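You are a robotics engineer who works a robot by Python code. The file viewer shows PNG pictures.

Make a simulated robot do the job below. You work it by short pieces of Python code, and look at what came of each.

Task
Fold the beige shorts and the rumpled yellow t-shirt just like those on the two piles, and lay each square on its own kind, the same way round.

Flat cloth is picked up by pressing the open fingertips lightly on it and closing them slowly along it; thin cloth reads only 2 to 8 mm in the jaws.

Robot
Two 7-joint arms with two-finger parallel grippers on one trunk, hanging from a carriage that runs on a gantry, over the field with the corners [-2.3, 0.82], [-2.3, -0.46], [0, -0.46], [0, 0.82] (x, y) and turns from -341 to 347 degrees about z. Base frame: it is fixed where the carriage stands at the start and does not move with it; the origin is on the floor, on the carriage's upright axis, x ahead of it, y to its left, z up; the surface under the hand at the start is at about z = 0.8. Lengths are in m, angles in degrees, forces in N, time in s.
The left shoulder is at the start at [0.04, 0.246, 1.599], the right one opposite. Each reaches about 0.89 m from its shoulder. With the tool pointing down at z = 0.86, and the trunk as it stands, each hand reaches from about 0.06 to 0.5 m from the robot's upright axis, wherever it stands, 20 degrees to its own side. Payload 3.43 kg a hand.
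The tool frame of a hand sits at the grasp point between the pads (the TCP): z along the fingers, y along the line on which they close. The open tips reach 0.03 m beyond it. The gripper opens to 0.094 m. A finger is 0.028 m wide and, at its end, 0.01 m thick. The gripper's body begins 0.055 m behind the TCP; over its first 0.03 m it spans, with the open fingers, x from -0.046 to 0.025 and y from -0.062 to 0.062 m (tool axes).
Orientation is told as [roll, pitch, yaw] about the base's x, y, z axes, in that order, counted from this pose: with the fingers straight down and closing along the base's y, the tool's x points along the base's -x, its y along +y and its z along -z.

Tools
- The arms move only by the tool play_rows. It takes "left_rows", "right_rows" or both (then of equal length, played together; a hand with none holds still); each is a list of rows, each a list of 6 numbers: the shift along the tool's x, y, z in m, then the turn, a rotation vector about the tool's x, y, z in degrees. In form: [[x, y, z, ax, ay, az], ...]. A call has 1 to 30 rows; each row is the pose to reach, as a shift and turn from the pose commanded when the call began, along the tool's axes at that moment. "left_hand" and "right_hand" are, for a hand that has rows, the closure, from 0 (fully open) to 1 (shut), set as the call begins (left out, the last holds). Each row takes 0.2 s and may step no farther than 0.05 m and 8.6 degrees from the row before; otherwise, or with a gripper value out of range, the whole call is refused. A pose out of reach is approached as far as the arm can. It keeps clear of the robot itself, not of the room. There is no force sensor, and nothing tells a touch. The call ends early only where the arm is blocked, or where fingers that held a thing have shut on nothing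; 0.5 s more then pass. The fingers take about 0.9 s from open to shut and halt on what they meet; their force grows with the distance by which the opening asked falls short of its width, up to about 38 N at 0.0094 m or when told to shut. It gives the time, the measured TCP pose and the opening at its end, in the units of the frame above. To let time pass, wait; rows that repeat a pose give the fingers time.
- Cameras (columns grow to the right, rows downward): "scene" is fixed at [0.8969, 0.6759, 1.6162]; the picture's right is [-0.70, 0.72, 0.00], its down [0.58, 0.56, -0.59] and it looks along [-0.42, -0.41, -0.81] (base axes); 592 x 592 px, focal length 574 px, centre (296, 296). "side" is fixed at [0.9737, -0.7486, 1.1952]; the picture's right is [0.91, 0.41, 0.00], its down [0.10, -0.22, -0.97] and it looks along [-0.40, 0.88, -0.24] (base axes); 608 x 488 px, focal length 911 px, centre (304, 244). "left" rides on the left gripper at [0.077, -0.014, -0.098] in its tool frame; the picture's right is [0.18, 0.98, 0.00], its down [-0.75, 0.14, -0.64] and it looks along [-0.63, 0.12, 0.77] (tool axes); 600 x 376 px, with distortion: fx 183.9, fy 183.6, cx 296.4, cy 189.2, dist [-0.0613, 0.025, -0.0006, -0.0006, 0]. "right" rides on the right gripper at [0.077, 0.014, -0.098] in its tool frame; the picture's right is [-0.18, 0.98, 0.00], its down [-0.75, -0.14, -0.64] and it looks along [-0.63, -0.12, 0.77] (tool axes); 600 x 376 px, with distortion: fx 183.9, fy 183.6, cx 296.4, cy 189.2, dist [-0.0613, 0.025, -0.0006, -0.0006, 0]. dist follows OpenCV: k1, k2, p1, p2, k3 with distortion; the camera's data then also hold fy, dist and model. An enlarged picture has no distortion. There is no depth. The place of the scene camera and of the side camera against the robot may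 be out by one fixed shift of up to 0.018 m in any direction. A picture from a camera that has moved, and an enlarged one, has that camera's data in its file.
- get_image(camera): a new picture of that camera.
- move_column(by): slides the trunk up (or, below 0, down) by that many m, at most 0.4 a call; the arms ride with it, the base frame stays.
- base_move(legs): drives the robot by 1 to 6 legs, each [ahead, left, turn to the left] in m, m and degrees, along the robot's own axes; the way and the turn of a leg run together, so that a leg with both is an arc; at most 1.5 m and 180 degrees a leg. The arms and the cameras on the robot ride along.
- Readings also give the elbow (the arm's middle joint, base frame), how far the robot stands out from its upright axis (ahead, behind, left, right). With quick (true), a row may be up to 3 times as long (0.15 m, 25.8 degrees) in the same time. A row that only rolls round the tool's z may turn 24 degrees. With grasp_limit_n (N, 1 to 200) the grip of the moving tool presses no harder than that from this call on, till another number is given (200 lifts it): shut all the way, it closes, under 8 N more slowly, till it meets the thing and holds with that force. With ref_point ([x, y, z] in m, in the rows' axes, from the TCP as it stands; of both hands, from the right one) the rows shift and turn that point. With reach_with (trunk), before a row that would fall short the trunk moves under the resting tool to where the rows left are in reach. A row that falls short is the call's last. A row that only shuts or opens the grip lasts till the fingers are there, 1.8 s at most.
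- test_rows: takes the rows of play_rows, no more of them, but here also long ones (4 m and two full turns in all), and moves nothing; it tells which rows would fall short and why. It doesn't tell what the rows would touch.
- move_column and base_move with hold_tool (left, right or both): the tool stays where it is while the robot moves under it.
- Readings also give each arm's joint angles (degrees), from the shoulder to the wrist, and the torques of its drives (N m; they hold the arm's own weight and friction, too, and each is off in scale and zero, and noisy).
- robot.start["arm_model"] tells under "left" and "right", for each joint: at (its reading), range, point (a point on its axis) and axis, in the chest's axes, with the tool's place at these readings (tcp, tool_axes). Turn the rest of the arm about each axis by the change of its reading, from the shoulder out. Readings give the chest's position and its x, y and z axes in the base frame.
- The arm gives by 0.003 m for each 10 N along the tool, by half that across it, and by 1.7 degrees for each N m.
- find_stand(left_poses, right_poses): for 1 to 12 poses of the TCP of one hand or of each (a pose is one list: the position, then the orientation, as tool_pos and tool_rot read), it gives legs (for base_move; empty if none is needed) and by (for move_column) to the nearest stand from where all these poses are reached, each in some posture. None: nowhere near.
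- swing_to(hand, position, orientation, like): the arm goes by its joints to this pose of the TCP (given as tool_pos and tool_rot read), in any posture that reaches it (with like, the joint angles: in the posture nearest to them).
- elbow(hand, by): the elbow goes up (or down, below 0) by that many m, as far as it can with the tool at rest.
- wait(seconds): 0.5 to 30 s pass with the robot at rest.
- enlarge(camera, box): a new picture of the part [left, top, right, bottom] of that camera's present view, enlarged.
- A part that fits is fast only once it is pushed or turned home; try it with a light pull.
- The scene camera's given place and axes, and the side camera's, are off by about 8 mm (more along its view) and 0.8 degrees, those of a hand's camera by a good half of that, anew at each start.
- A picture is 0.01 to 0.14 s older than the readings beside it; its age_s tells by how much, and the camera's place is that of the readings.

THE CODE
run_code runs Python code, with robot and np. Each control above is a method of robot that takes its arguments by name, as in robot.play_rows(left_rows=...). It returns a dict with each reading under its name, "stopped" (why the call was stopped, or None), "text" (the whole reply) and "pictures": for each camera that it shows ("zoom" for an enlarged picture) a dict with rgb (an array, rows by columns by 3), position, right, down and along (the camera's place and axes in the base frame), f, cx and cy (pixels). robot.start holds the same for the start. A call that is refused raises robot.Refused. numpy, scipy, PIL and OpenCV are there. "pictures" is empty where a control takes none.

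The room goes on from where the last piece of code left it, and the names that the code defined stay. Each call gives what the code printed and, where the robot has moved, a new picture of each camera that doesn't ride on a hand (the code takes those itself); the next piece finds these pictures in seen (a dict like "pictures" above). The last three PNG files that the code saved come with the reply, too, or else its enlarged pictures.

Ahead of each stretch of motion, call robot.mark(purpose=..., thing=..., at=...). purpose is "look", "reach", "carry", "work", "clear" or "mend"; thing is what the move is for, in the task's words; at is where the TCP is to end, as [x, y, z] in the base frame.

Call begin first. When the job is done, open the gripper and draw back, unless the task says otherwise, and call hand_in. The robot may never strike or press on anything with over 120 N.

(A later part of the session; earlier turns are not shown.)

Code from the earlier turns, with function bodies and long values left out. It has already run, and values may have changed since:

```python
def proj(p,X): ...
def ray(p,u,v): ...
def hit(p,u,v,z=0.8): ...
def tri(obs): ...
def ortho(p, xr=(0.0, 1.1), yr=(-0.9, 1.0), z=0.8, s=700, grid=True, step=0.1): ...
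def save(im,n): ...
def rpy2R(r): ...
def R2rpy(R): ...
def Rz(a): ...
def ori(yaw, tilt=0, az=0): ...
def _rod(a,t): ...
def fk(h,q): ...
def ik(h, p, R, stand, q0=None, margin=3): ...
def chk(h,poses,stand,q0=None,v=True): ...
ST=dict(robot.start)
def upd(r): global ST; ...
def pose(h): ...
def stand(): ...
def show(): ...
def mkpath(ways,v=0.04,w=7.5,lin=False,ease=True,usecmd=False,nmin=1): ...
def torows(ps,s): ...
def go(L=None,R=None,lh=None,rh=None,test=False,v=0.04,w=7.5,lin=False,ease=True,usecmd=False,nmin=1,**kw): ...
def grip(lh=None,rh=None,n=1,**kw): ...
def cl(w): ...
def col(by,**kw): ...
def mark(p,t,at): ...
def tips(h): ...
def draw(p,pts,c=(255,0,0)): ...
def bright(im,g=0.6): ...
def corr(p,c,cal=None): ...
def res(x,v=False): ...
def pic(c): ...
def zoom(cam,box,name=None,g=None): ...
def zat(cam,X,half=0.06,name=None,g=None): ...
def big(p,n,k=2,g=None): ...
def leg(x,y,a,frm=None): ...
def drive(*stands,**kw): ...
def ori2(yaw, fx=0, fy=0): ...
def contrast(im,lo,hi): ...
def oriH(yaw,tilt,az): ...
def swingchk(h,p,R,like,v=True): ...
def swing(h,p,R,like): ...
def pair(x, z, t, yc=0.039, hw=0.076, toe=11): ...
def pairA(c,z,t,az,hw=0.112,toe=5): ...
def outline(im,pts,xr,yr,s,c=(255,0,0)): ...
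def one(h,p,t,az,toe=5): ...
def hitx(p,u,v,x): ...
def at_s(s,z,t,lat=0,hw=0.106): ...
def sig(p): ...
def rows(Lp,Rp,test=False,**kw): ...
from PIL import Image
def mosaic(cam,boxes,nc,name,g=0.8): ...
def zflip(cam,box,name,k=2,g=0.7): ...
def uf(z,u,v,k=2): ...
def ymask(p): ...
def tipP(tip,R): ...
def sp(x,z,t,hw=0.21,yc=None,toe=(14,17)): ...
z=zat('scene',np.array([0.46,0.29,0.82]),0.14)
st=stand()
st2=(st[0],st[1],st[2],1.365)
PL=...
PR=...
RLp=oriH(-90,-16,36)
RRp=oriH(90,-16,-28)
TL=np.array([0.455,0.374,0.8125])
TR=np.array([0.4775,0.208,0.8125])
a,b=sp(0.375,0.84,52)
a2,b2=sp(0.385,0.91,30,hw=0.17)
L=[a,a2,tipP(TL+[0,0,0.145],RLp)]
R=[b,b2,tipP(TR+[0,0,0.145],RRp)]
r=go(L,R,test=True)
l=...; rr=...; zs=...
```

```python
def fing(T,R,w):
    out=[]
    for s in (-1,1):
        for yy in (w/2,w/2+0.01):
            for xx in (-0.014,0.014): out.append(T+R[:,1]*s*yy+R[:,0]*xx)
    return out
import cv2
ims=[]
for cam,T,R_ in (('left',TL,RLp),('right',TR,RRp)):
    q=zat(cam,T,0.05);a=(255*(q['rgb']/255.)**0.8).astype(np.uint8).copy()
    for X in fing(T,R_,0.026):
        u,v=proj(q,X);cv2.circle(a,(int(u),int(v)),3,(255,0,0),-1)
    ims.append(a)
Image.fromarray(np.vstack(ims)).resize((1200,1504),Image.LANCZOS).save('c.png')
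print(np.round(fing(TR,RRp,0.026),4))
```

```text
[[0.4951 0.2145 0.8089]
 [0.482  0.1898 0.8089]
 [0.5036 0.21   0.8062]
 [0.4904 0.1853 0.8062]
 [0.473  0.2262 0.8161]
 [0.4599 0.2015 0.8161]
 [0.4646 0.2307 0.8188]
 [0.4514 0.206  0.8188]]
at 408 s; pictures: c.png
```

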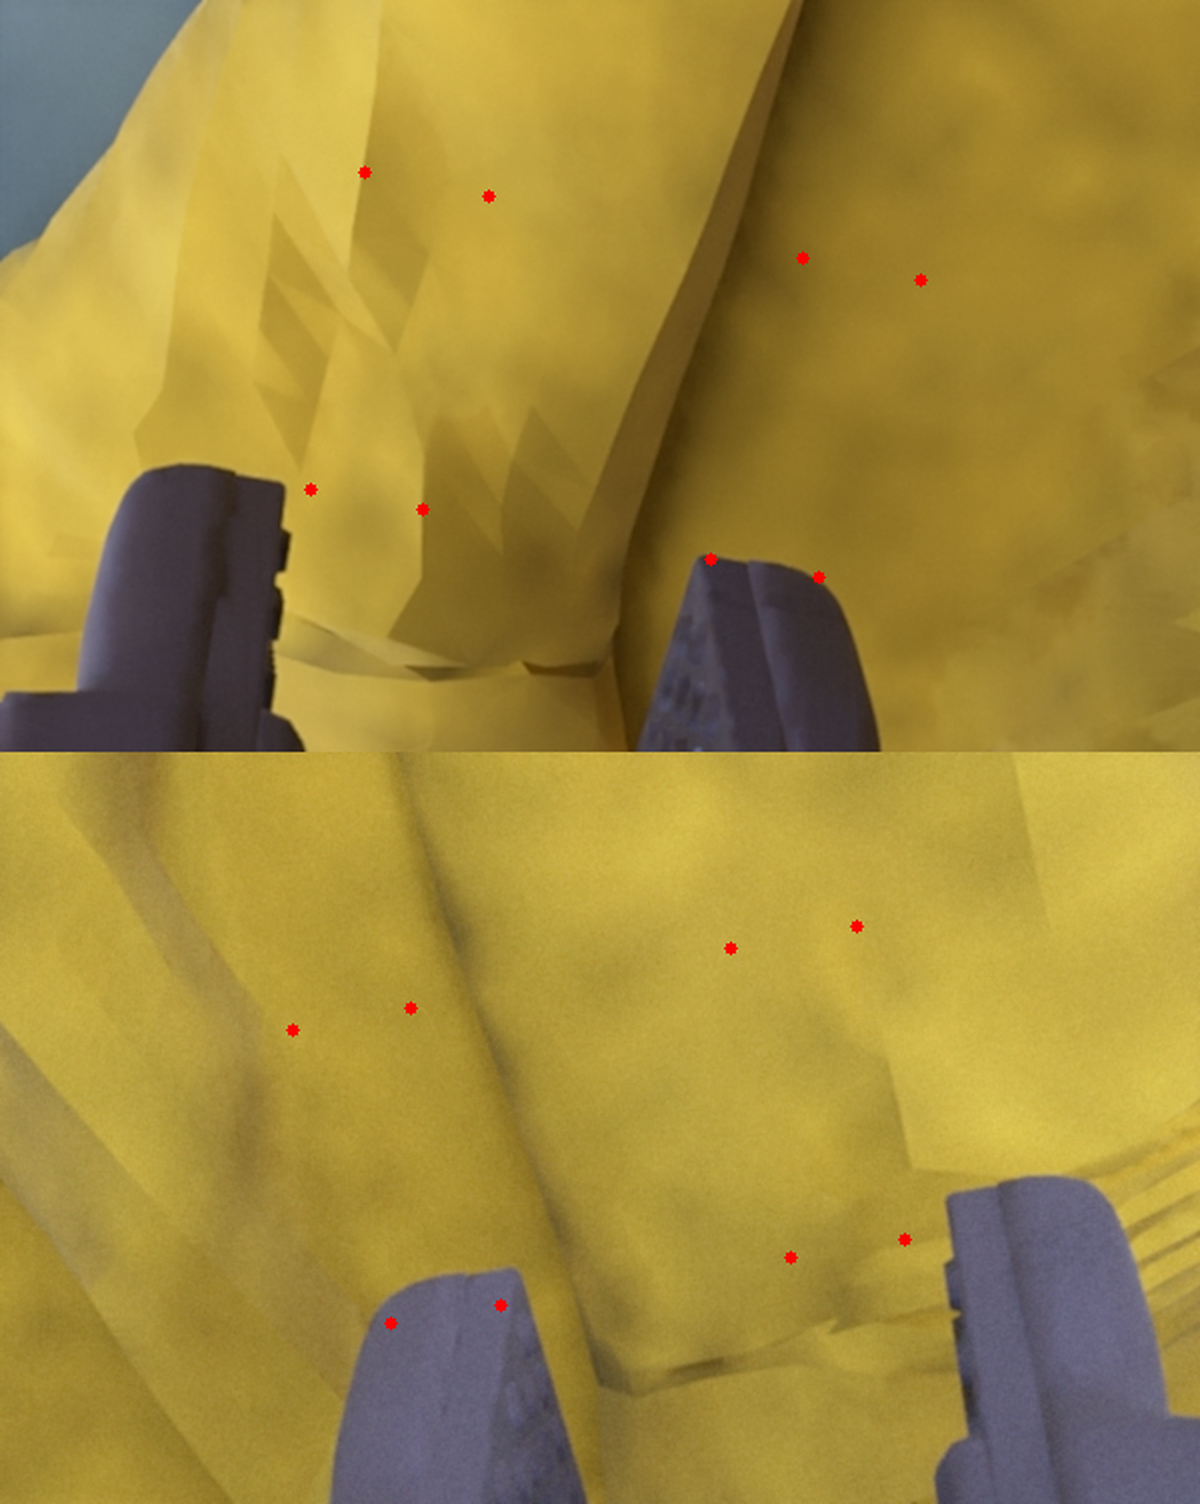

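```python
L=[tipP(TL,RLp)];R=[tipP(TR,RRp)]
r=go(L,R,test=True)
if 'every row' in r['text']:
    go(L,R,v=0.02)
    grip(lh=1.0,rh=1.0)
    L=[tipP((0.435,0.376,0.852),oriH(-90,-3,22))];R=[tipP((0.45,0.205,0.858),oriH(90,-3,-18))]
    mark('work','yellow t-shirt: turn the neck part out',[0.33,0.38,0.84])
    go(L,R,v=0.02);show()
    l=pic('left');rr=pic('right')
    Image.fromarray(np.vstack([l['rgb'],rr['rgb']])).resize((1200,1504),Image.LANCZOS).save('c.png')
    zs=zat('side',np.array([0.46,0.29,0.83]),0.1);big(zs,'a.png',2,0.7)
```

```text
2 rows; every row is in reach
widths 0.0022 0.0
left [0.4367 0.3767 0.8816] [ -2.9   0.1 -68.2] w 0.0022 q [ 62   0 -85  57 -79 -23  74] elb [0.301, 0.617, 1.21]
right [0.4513 0.2041 0.8882] [ 2.7  0.1 71.9] w 0.0 q [ 66  32 -92  80 -73 -14  64] elb [0.285, -0.001, 1.246]
stand (-0.0345, 0.3965, 0.5, 1.3677) t 411.8
at 412 s; pictures: scene, side, c.png, a.png
```

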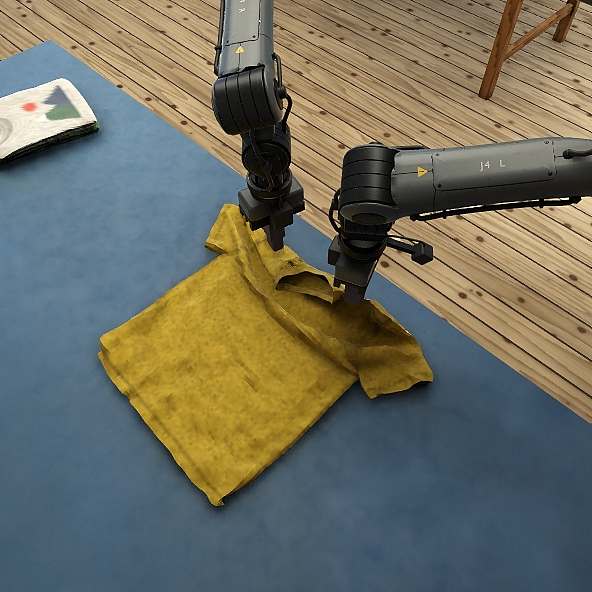

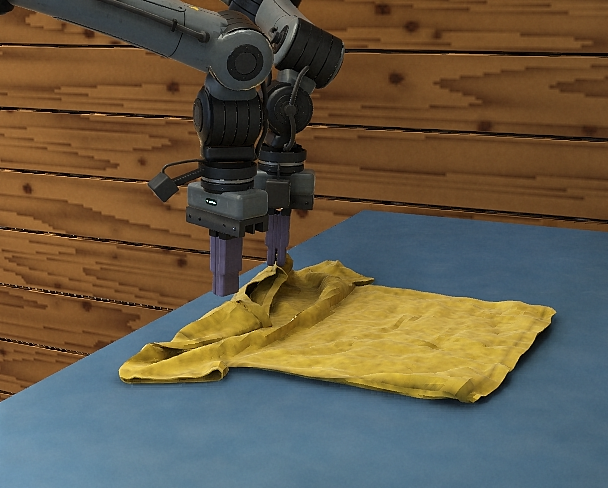

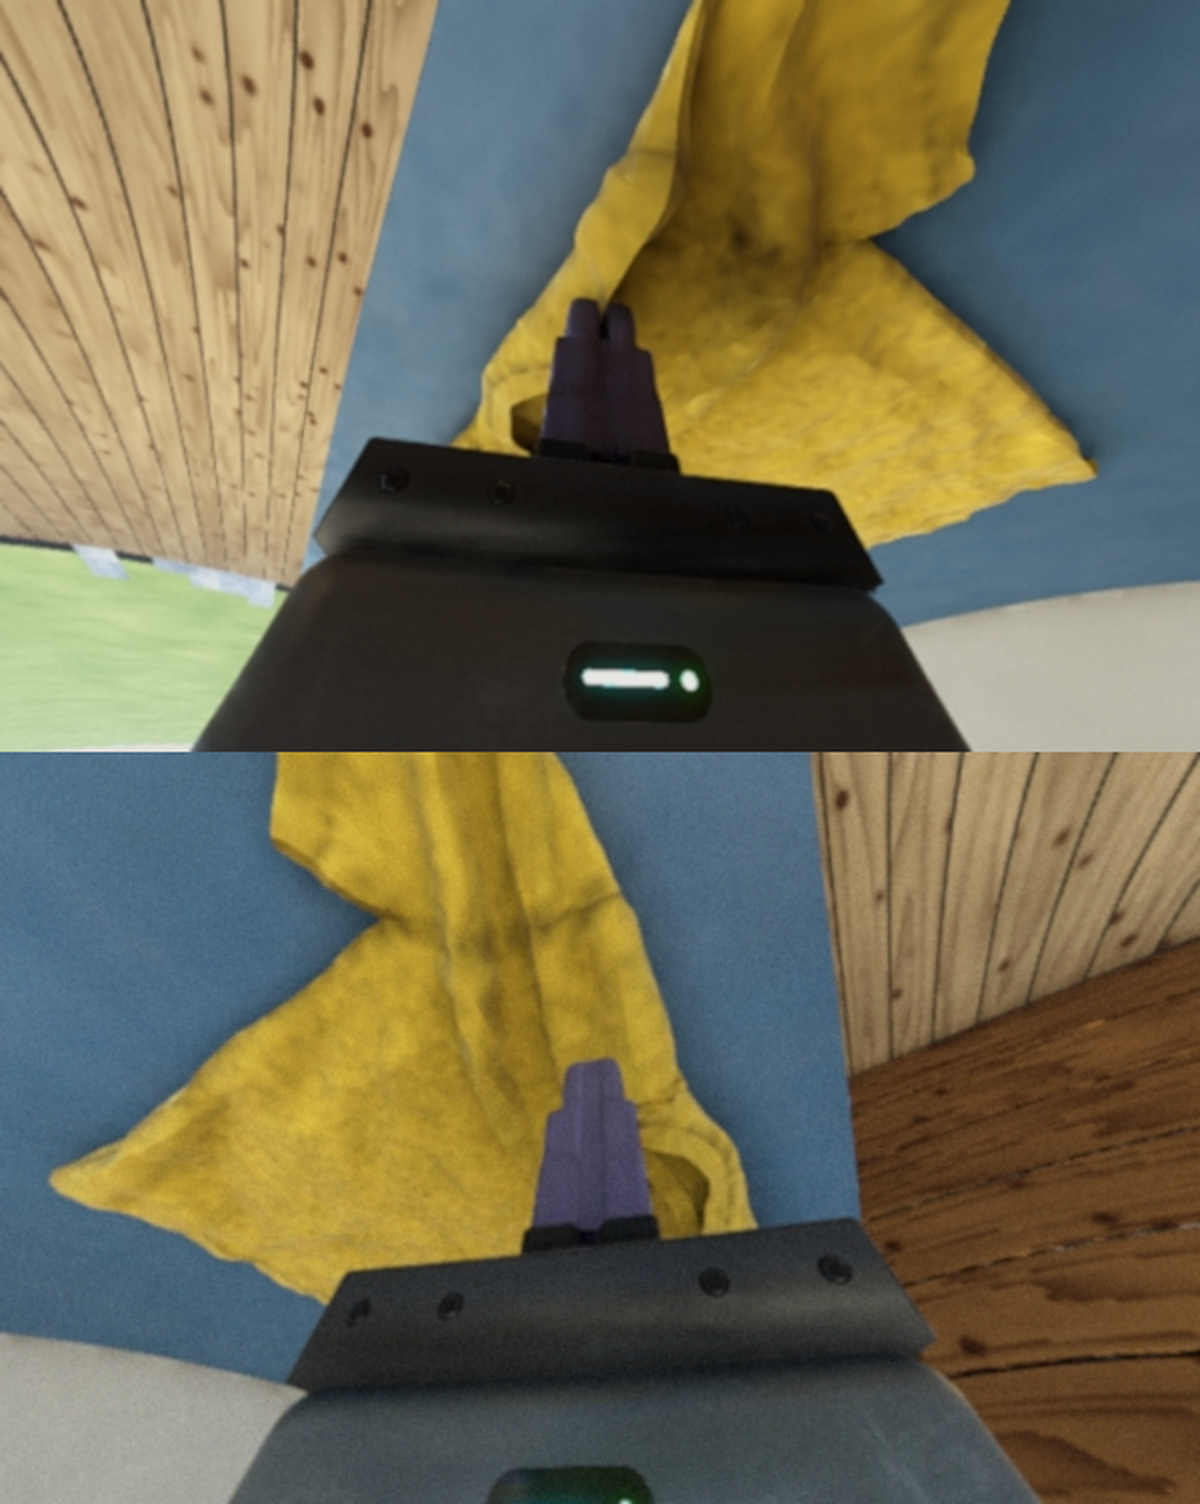

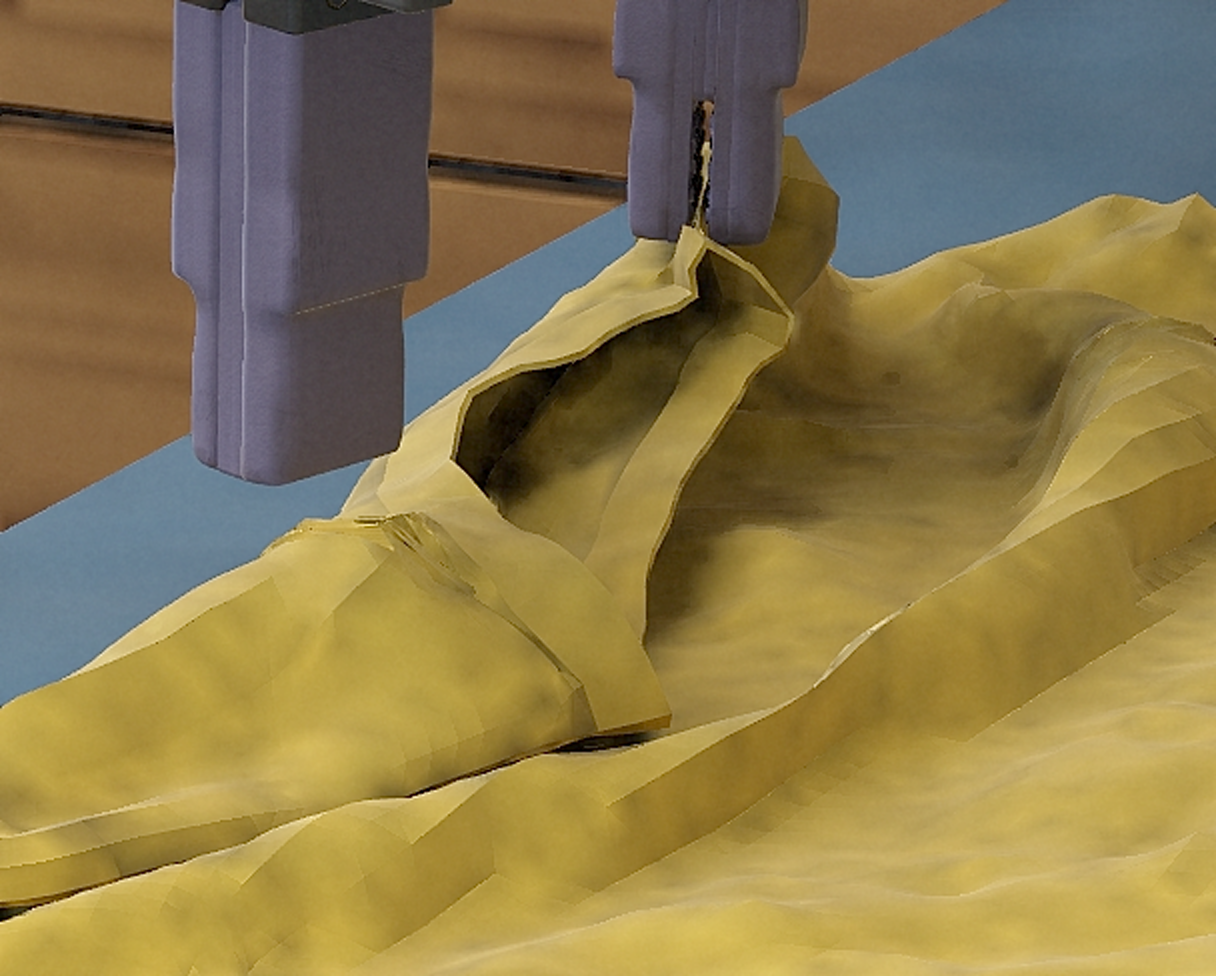

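```python
z=zat('scene',np.array([0.47,0.22,0.82]),0.06);big(z,'a.png',2,0.7)
q=zat('right',TR,0.05)
print('neck R',proj(z,np.array([0.5,0.237,0.815])))
print([np.round(hit(zs,u/2,v/2,zz),3) for u,v,zz in ((668,722,0.815),(590,735,0.815),(400,800,0.815),(200,855,0.815),(200,855,0.82))])
big(q,'b.png',2,0.8)
```

```text
neck R [265.9637 399.744 ]
[array([0.499, 0.23 , 0.815]), array([0.491, 0.219, 0.815]), array([0.478, 0.181, 0.815]), array([0.462, 0.148, 0.815]), array([0.469, 0.136, 0.82 ])]
at 412 s; pictures: a.png, b.png
```

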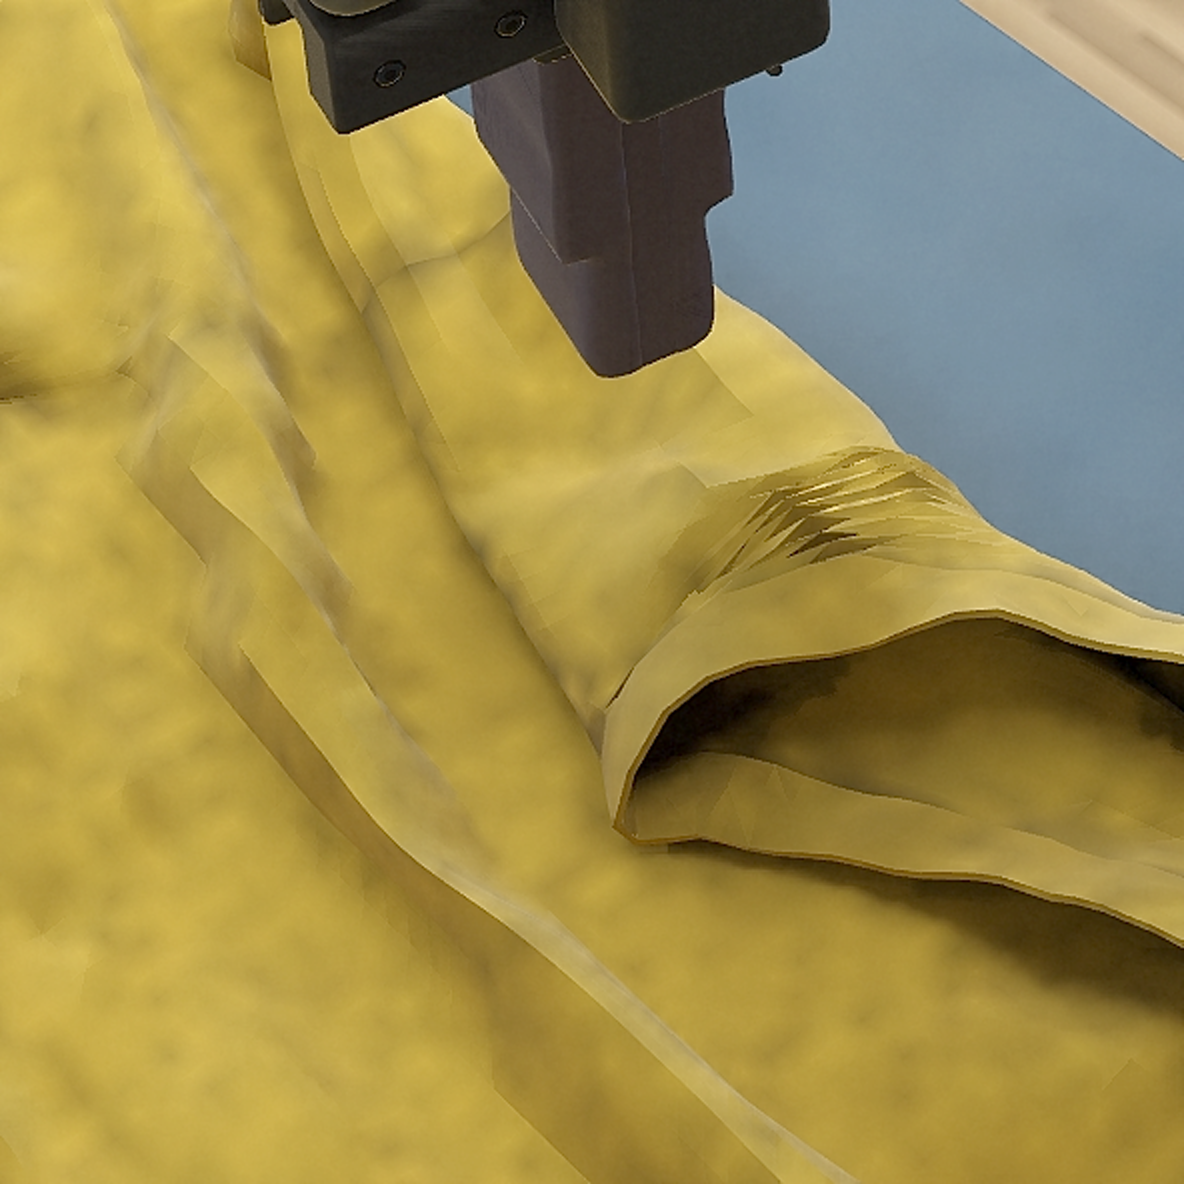

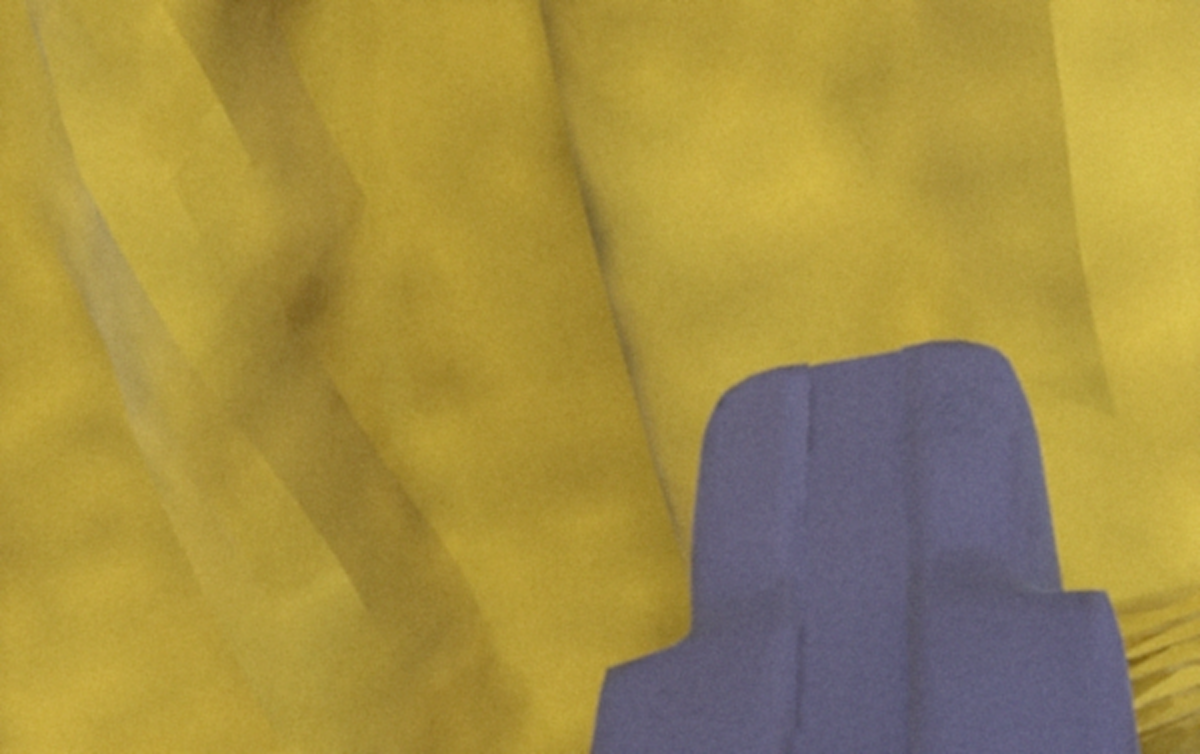

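```python
L=[tipP((0.40,0.38,0.868),oriH(-90,10,5)),tipP((0.362,0.382,0.85),oriH(-90,25,-10))]
R=[tipP((0.455,0.20,0.872),oriH(90,-8,-22)),tipP((0.462,0.195,0.875),oriH(90,-12,-26))]
r=go(L,R,test=True)
if 'every row' in r['text']:
    go(L,R,rh=cl(0.036),v=0.02);show()
    z=zat('scene',np.array([0.44,0.25,0.82]),0.12);big(z,'b.png',2,0.7)
    zs=zat('side',np.array([0.44,0.25,0.83]),0.1);big(zs,'a.png',2,0.7)
    rr=pic('right');big(rr,'c.png',2,0.8)
```

```text
7 rows; every row is in reach
left [0.3496 0.3835 0.8772] [ 24.8  -0.3 -99.8] w 0.0022 q [  67   10 -110   98  -60  -50   72] elb [0.308, 0.676, 1.224]
right [0.4681 0.1932 0.9047] [12.1  0.2 64.2] w 0.0359 q [  74   29 -101   70  -72    5   67] elb [0.305, 0.016, 1.278]
stand (-0.0345, 0.3965, 0.5, 1.3677) t 413.7
at 414 s; pictures: scene, side, b.png, a.png, c.png
```

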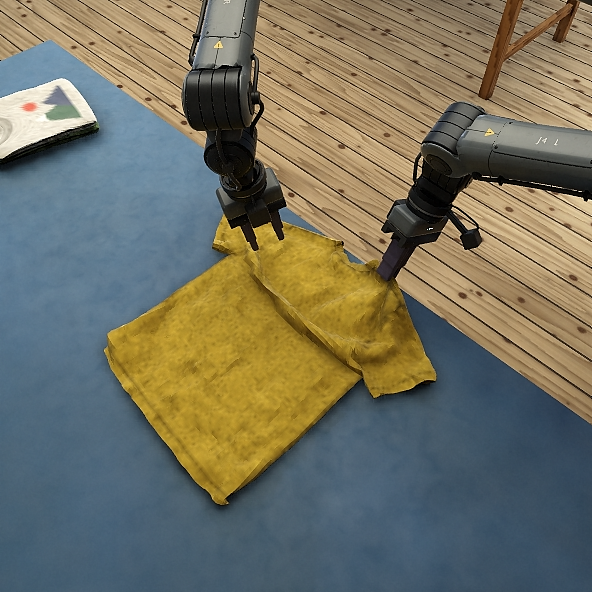

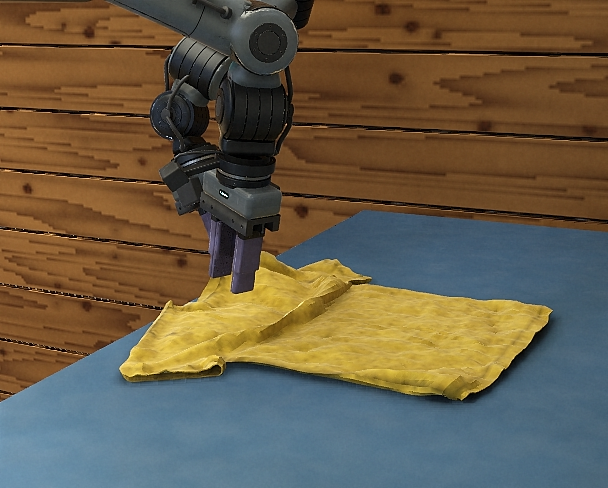

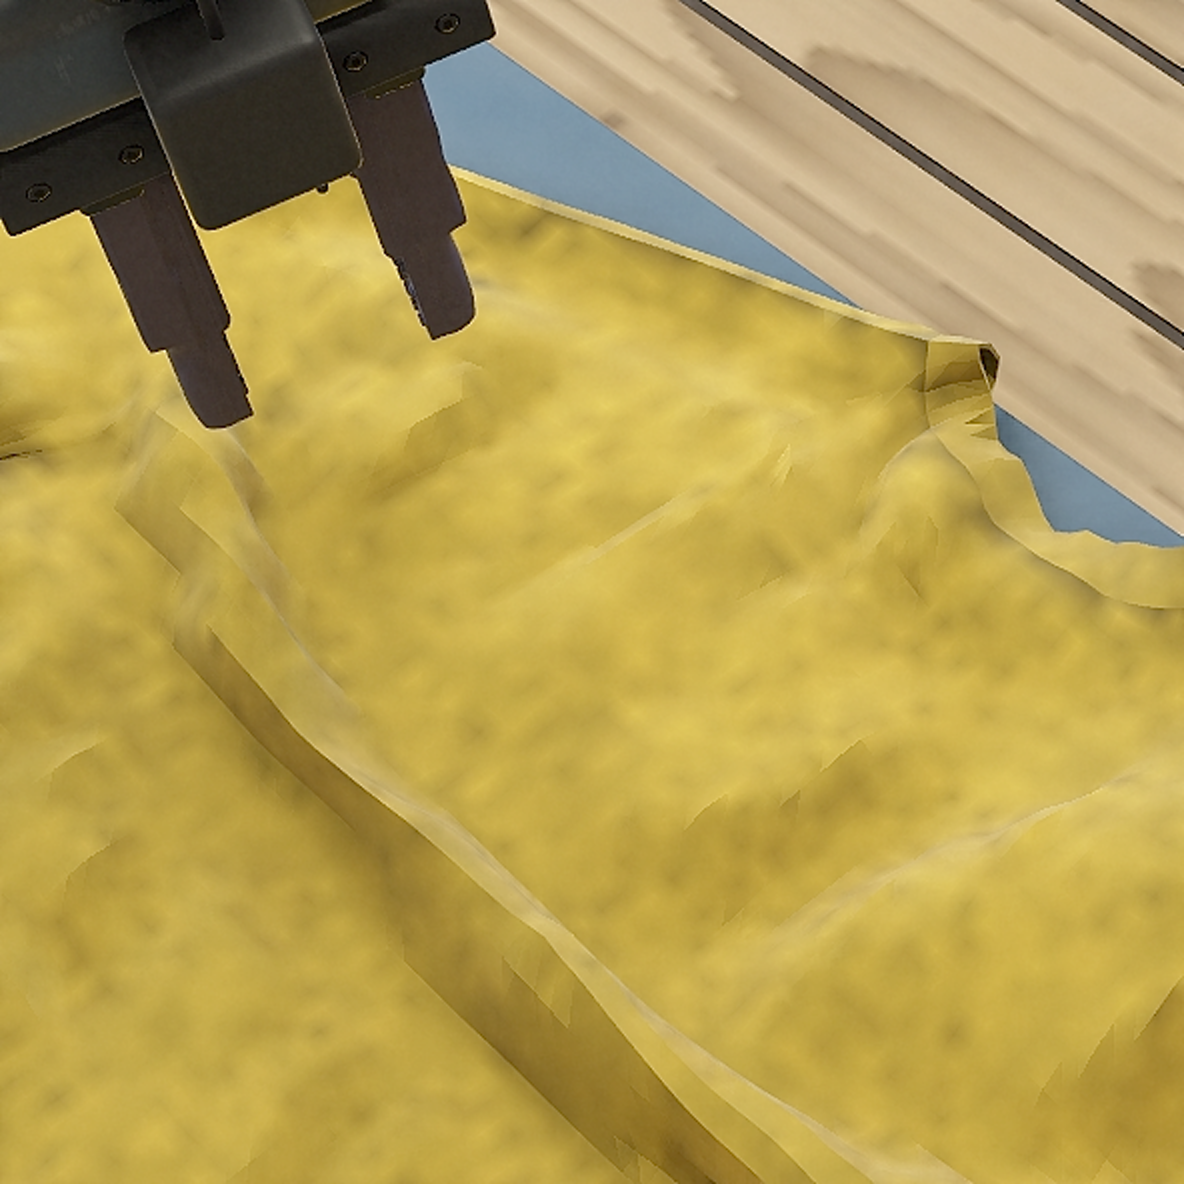

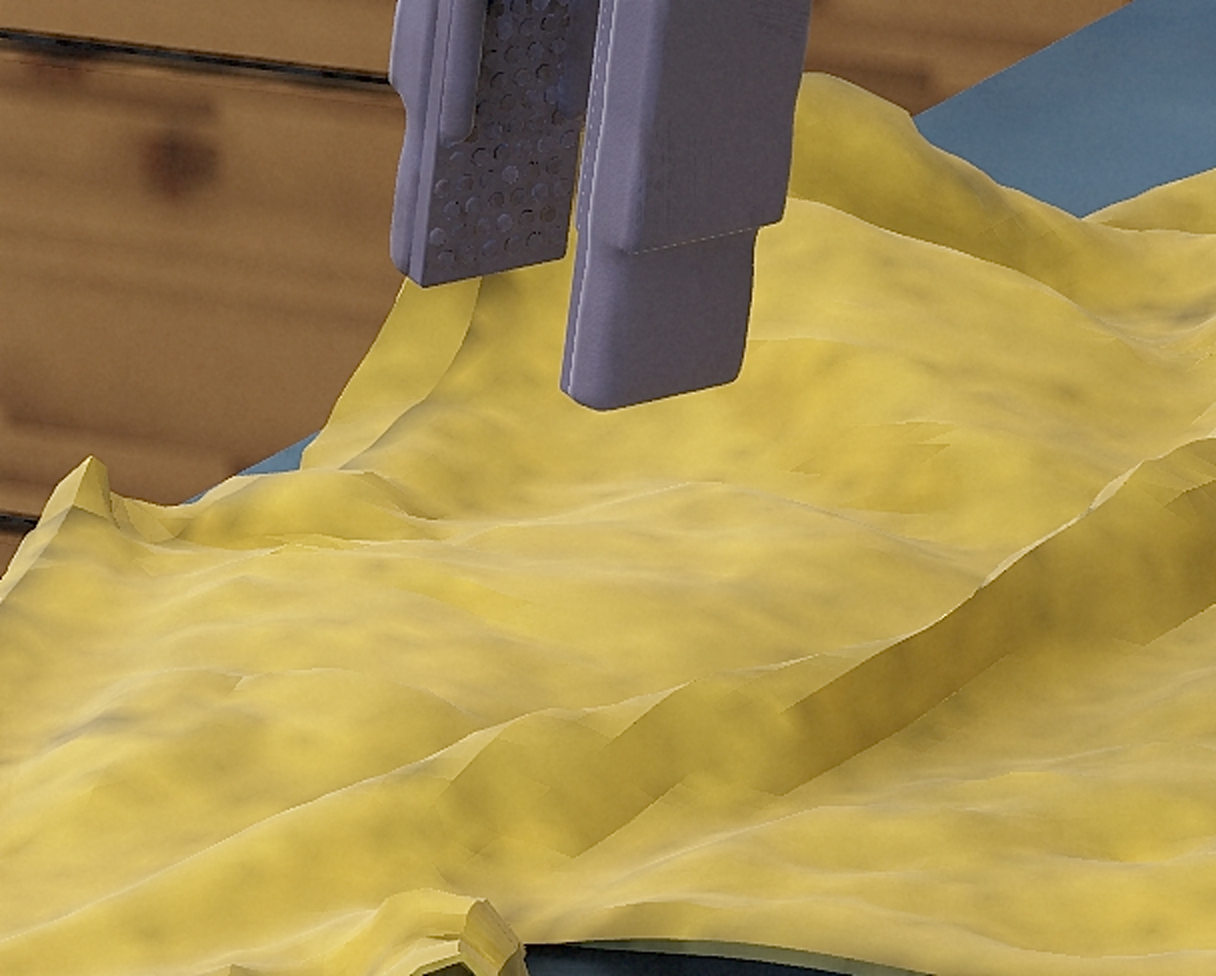

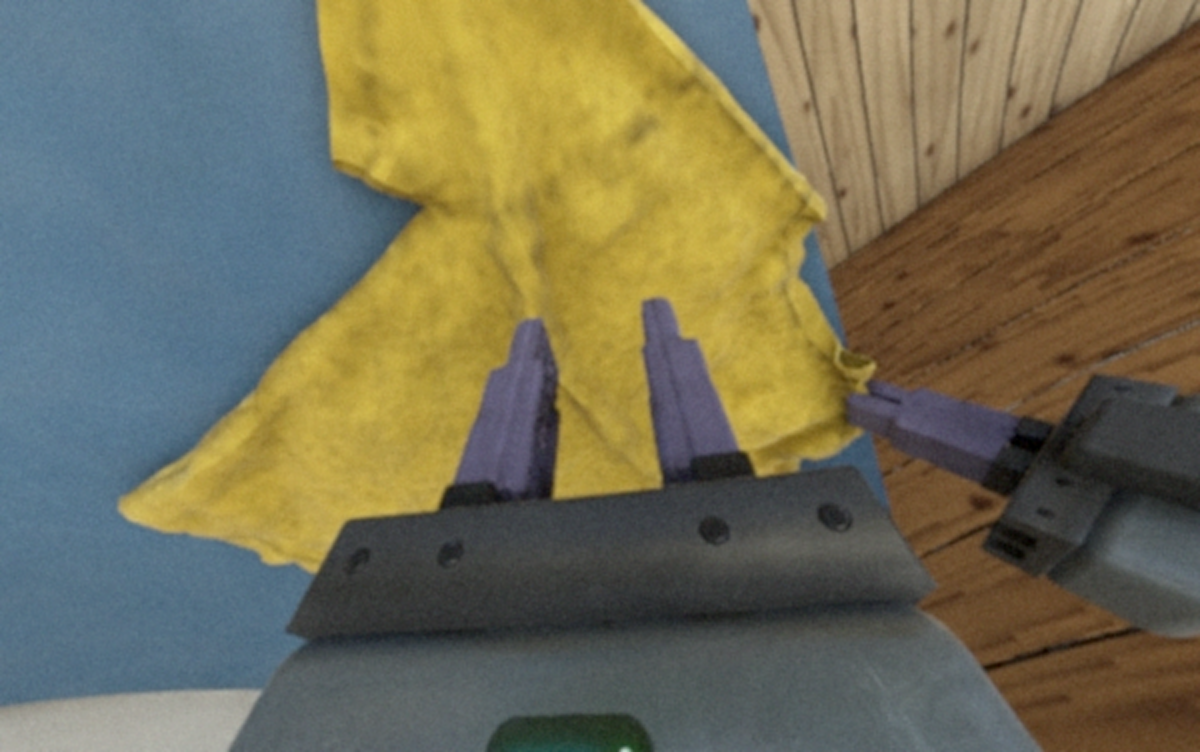

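```python
z=zat('scene',np.array([0.56,0.29,0.81]),0.36)
save(ortho(z,(0.28,0.86),(0.0,0.60),0.807,1900,True,0.05),'a.png')
zs=zat('side',np.array([0.58,0.28,0.82]),0.26);big(zs,'b.png',2,0.7)
l=pic('left');big(l,'c.png',2,0.8)
```

```text
at 414 s; pictures: a.png, b.png, c.png
```

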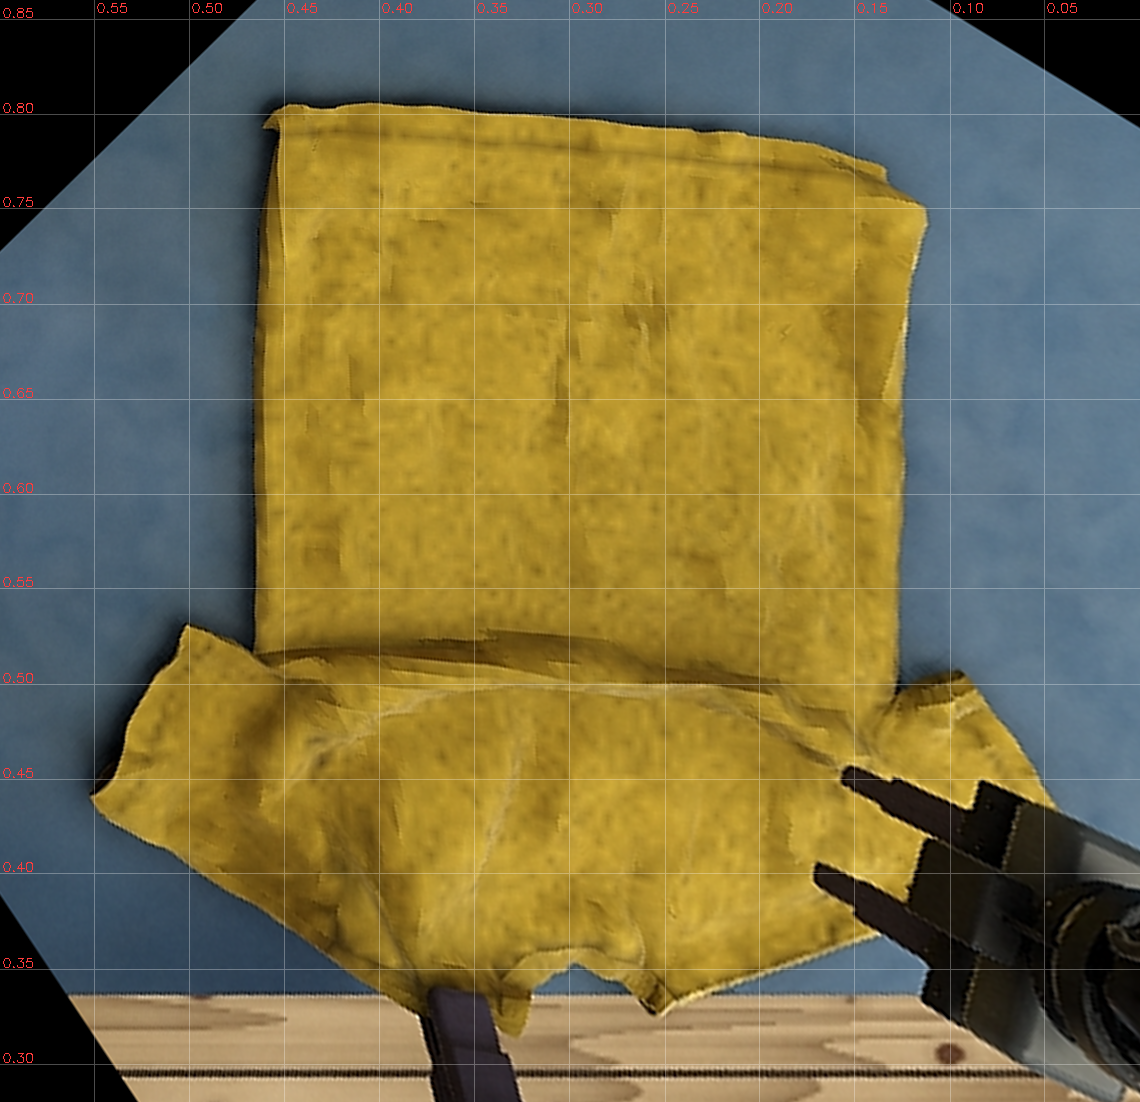

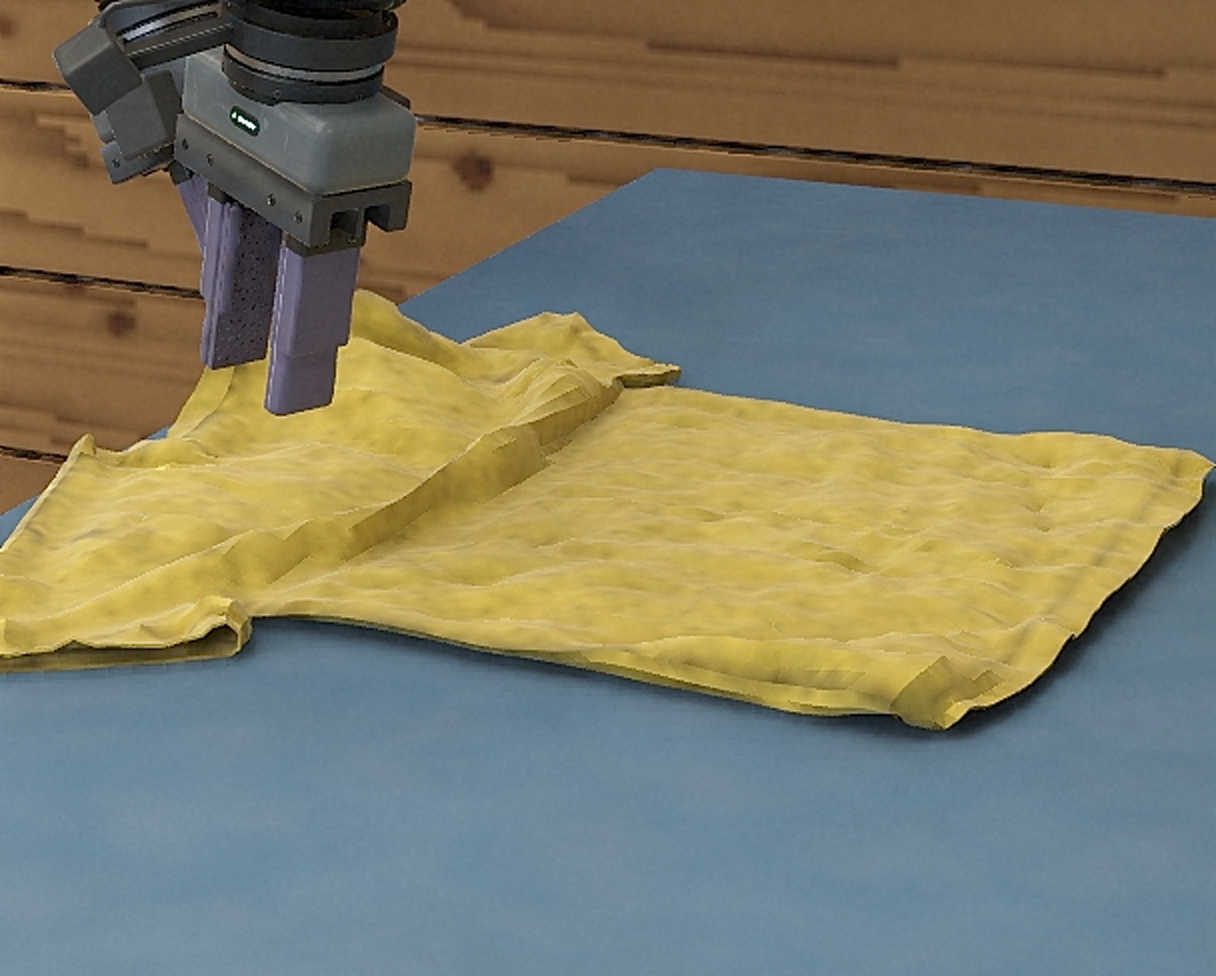

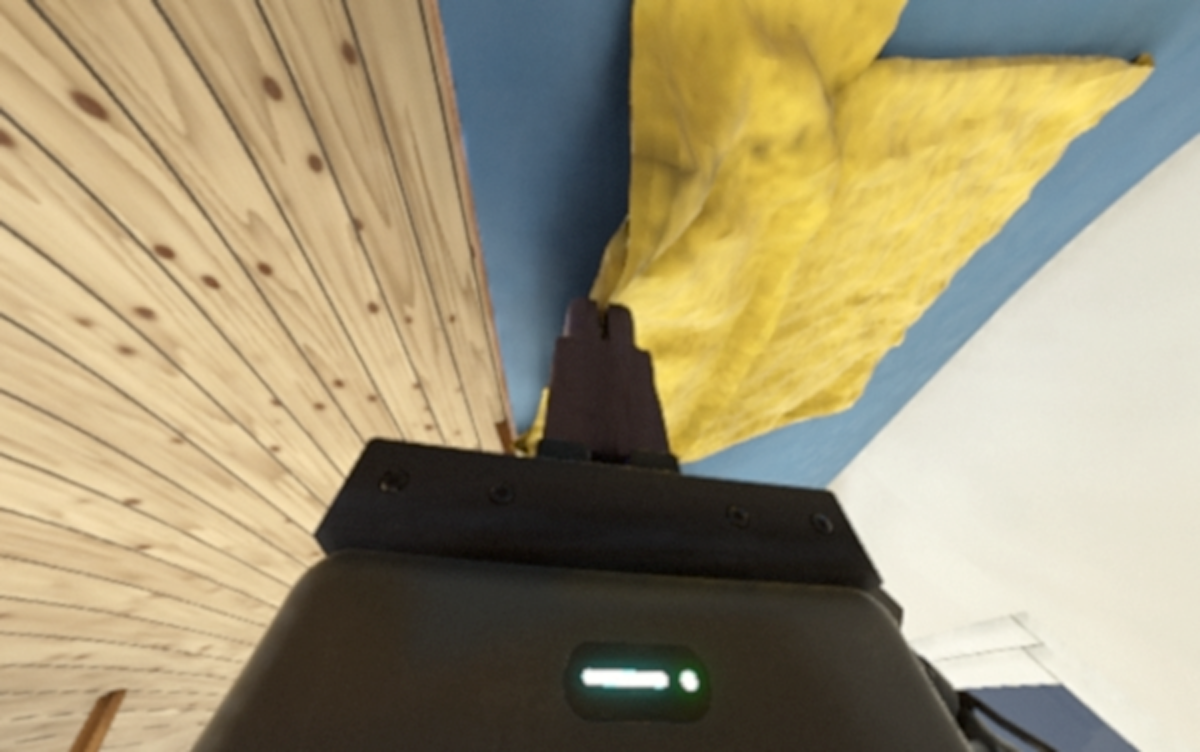

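```python
L=[tipP((0.345,0.388,0.83),oriH(-90,35,-18)),tipP((0.338,0.392,0.818),oriH(-90,42,-20))]
r=go(L,None,test=True)
if 'every row' in r['text']:
    go(L,None,v=0.02)
    mark('clear','yellow t-shirt shoulder',[0.30,0.42,0.95])
    grip(lh=cl(0.026))
    L=[tipP((0.315,0.40,0.832),oriH(-90,42,-20)),tipP((0.34,0.50,0.96),oriH(-75,35,-20))]
    R=[tipP((0.45,0.16,0.91),oriH(90,0,-15)),tipP((0.42,0.05,0.96),oriH(75,25,10))]
    r=go(L,R,test=True)
    if 'every row' in r['text']: go(L,R)
    show()
    z=zat('scene',np.array([0.56,0.29,0.81]),0.36)
    save(ortho(z,(0.28,0.86),(0.0,0.60),0.807,1900,True,0.05),'a.png')
    zs=zat('side',np.array([0.58,0.28,0.82]),0.28);big(zs,'b.png',2,0.7)
```

```text
4 rows; every row is in reach
widths 0.0263 0.0359
8 rows; every row is in reach
left [0.3233 0.5059 0.9842] [ 34.4  -8.8 -97.4] w 0.0263 q [  79   40 -116  133  -47  -60   68] elb [0.27, 0.841, 1.301]
right [0.4076 0.0474 0.9872] [-24.2  -6.3  86.2] w 0.0359 q [  79   76 -106  119  -44  -26   38] elb [0.115, -0.169, 1.339]
stand (-0.0345, 0.3965, 0.5, 1.367) t 418.1
at 418 s; pictures: scene, side, a.png, b.png
```

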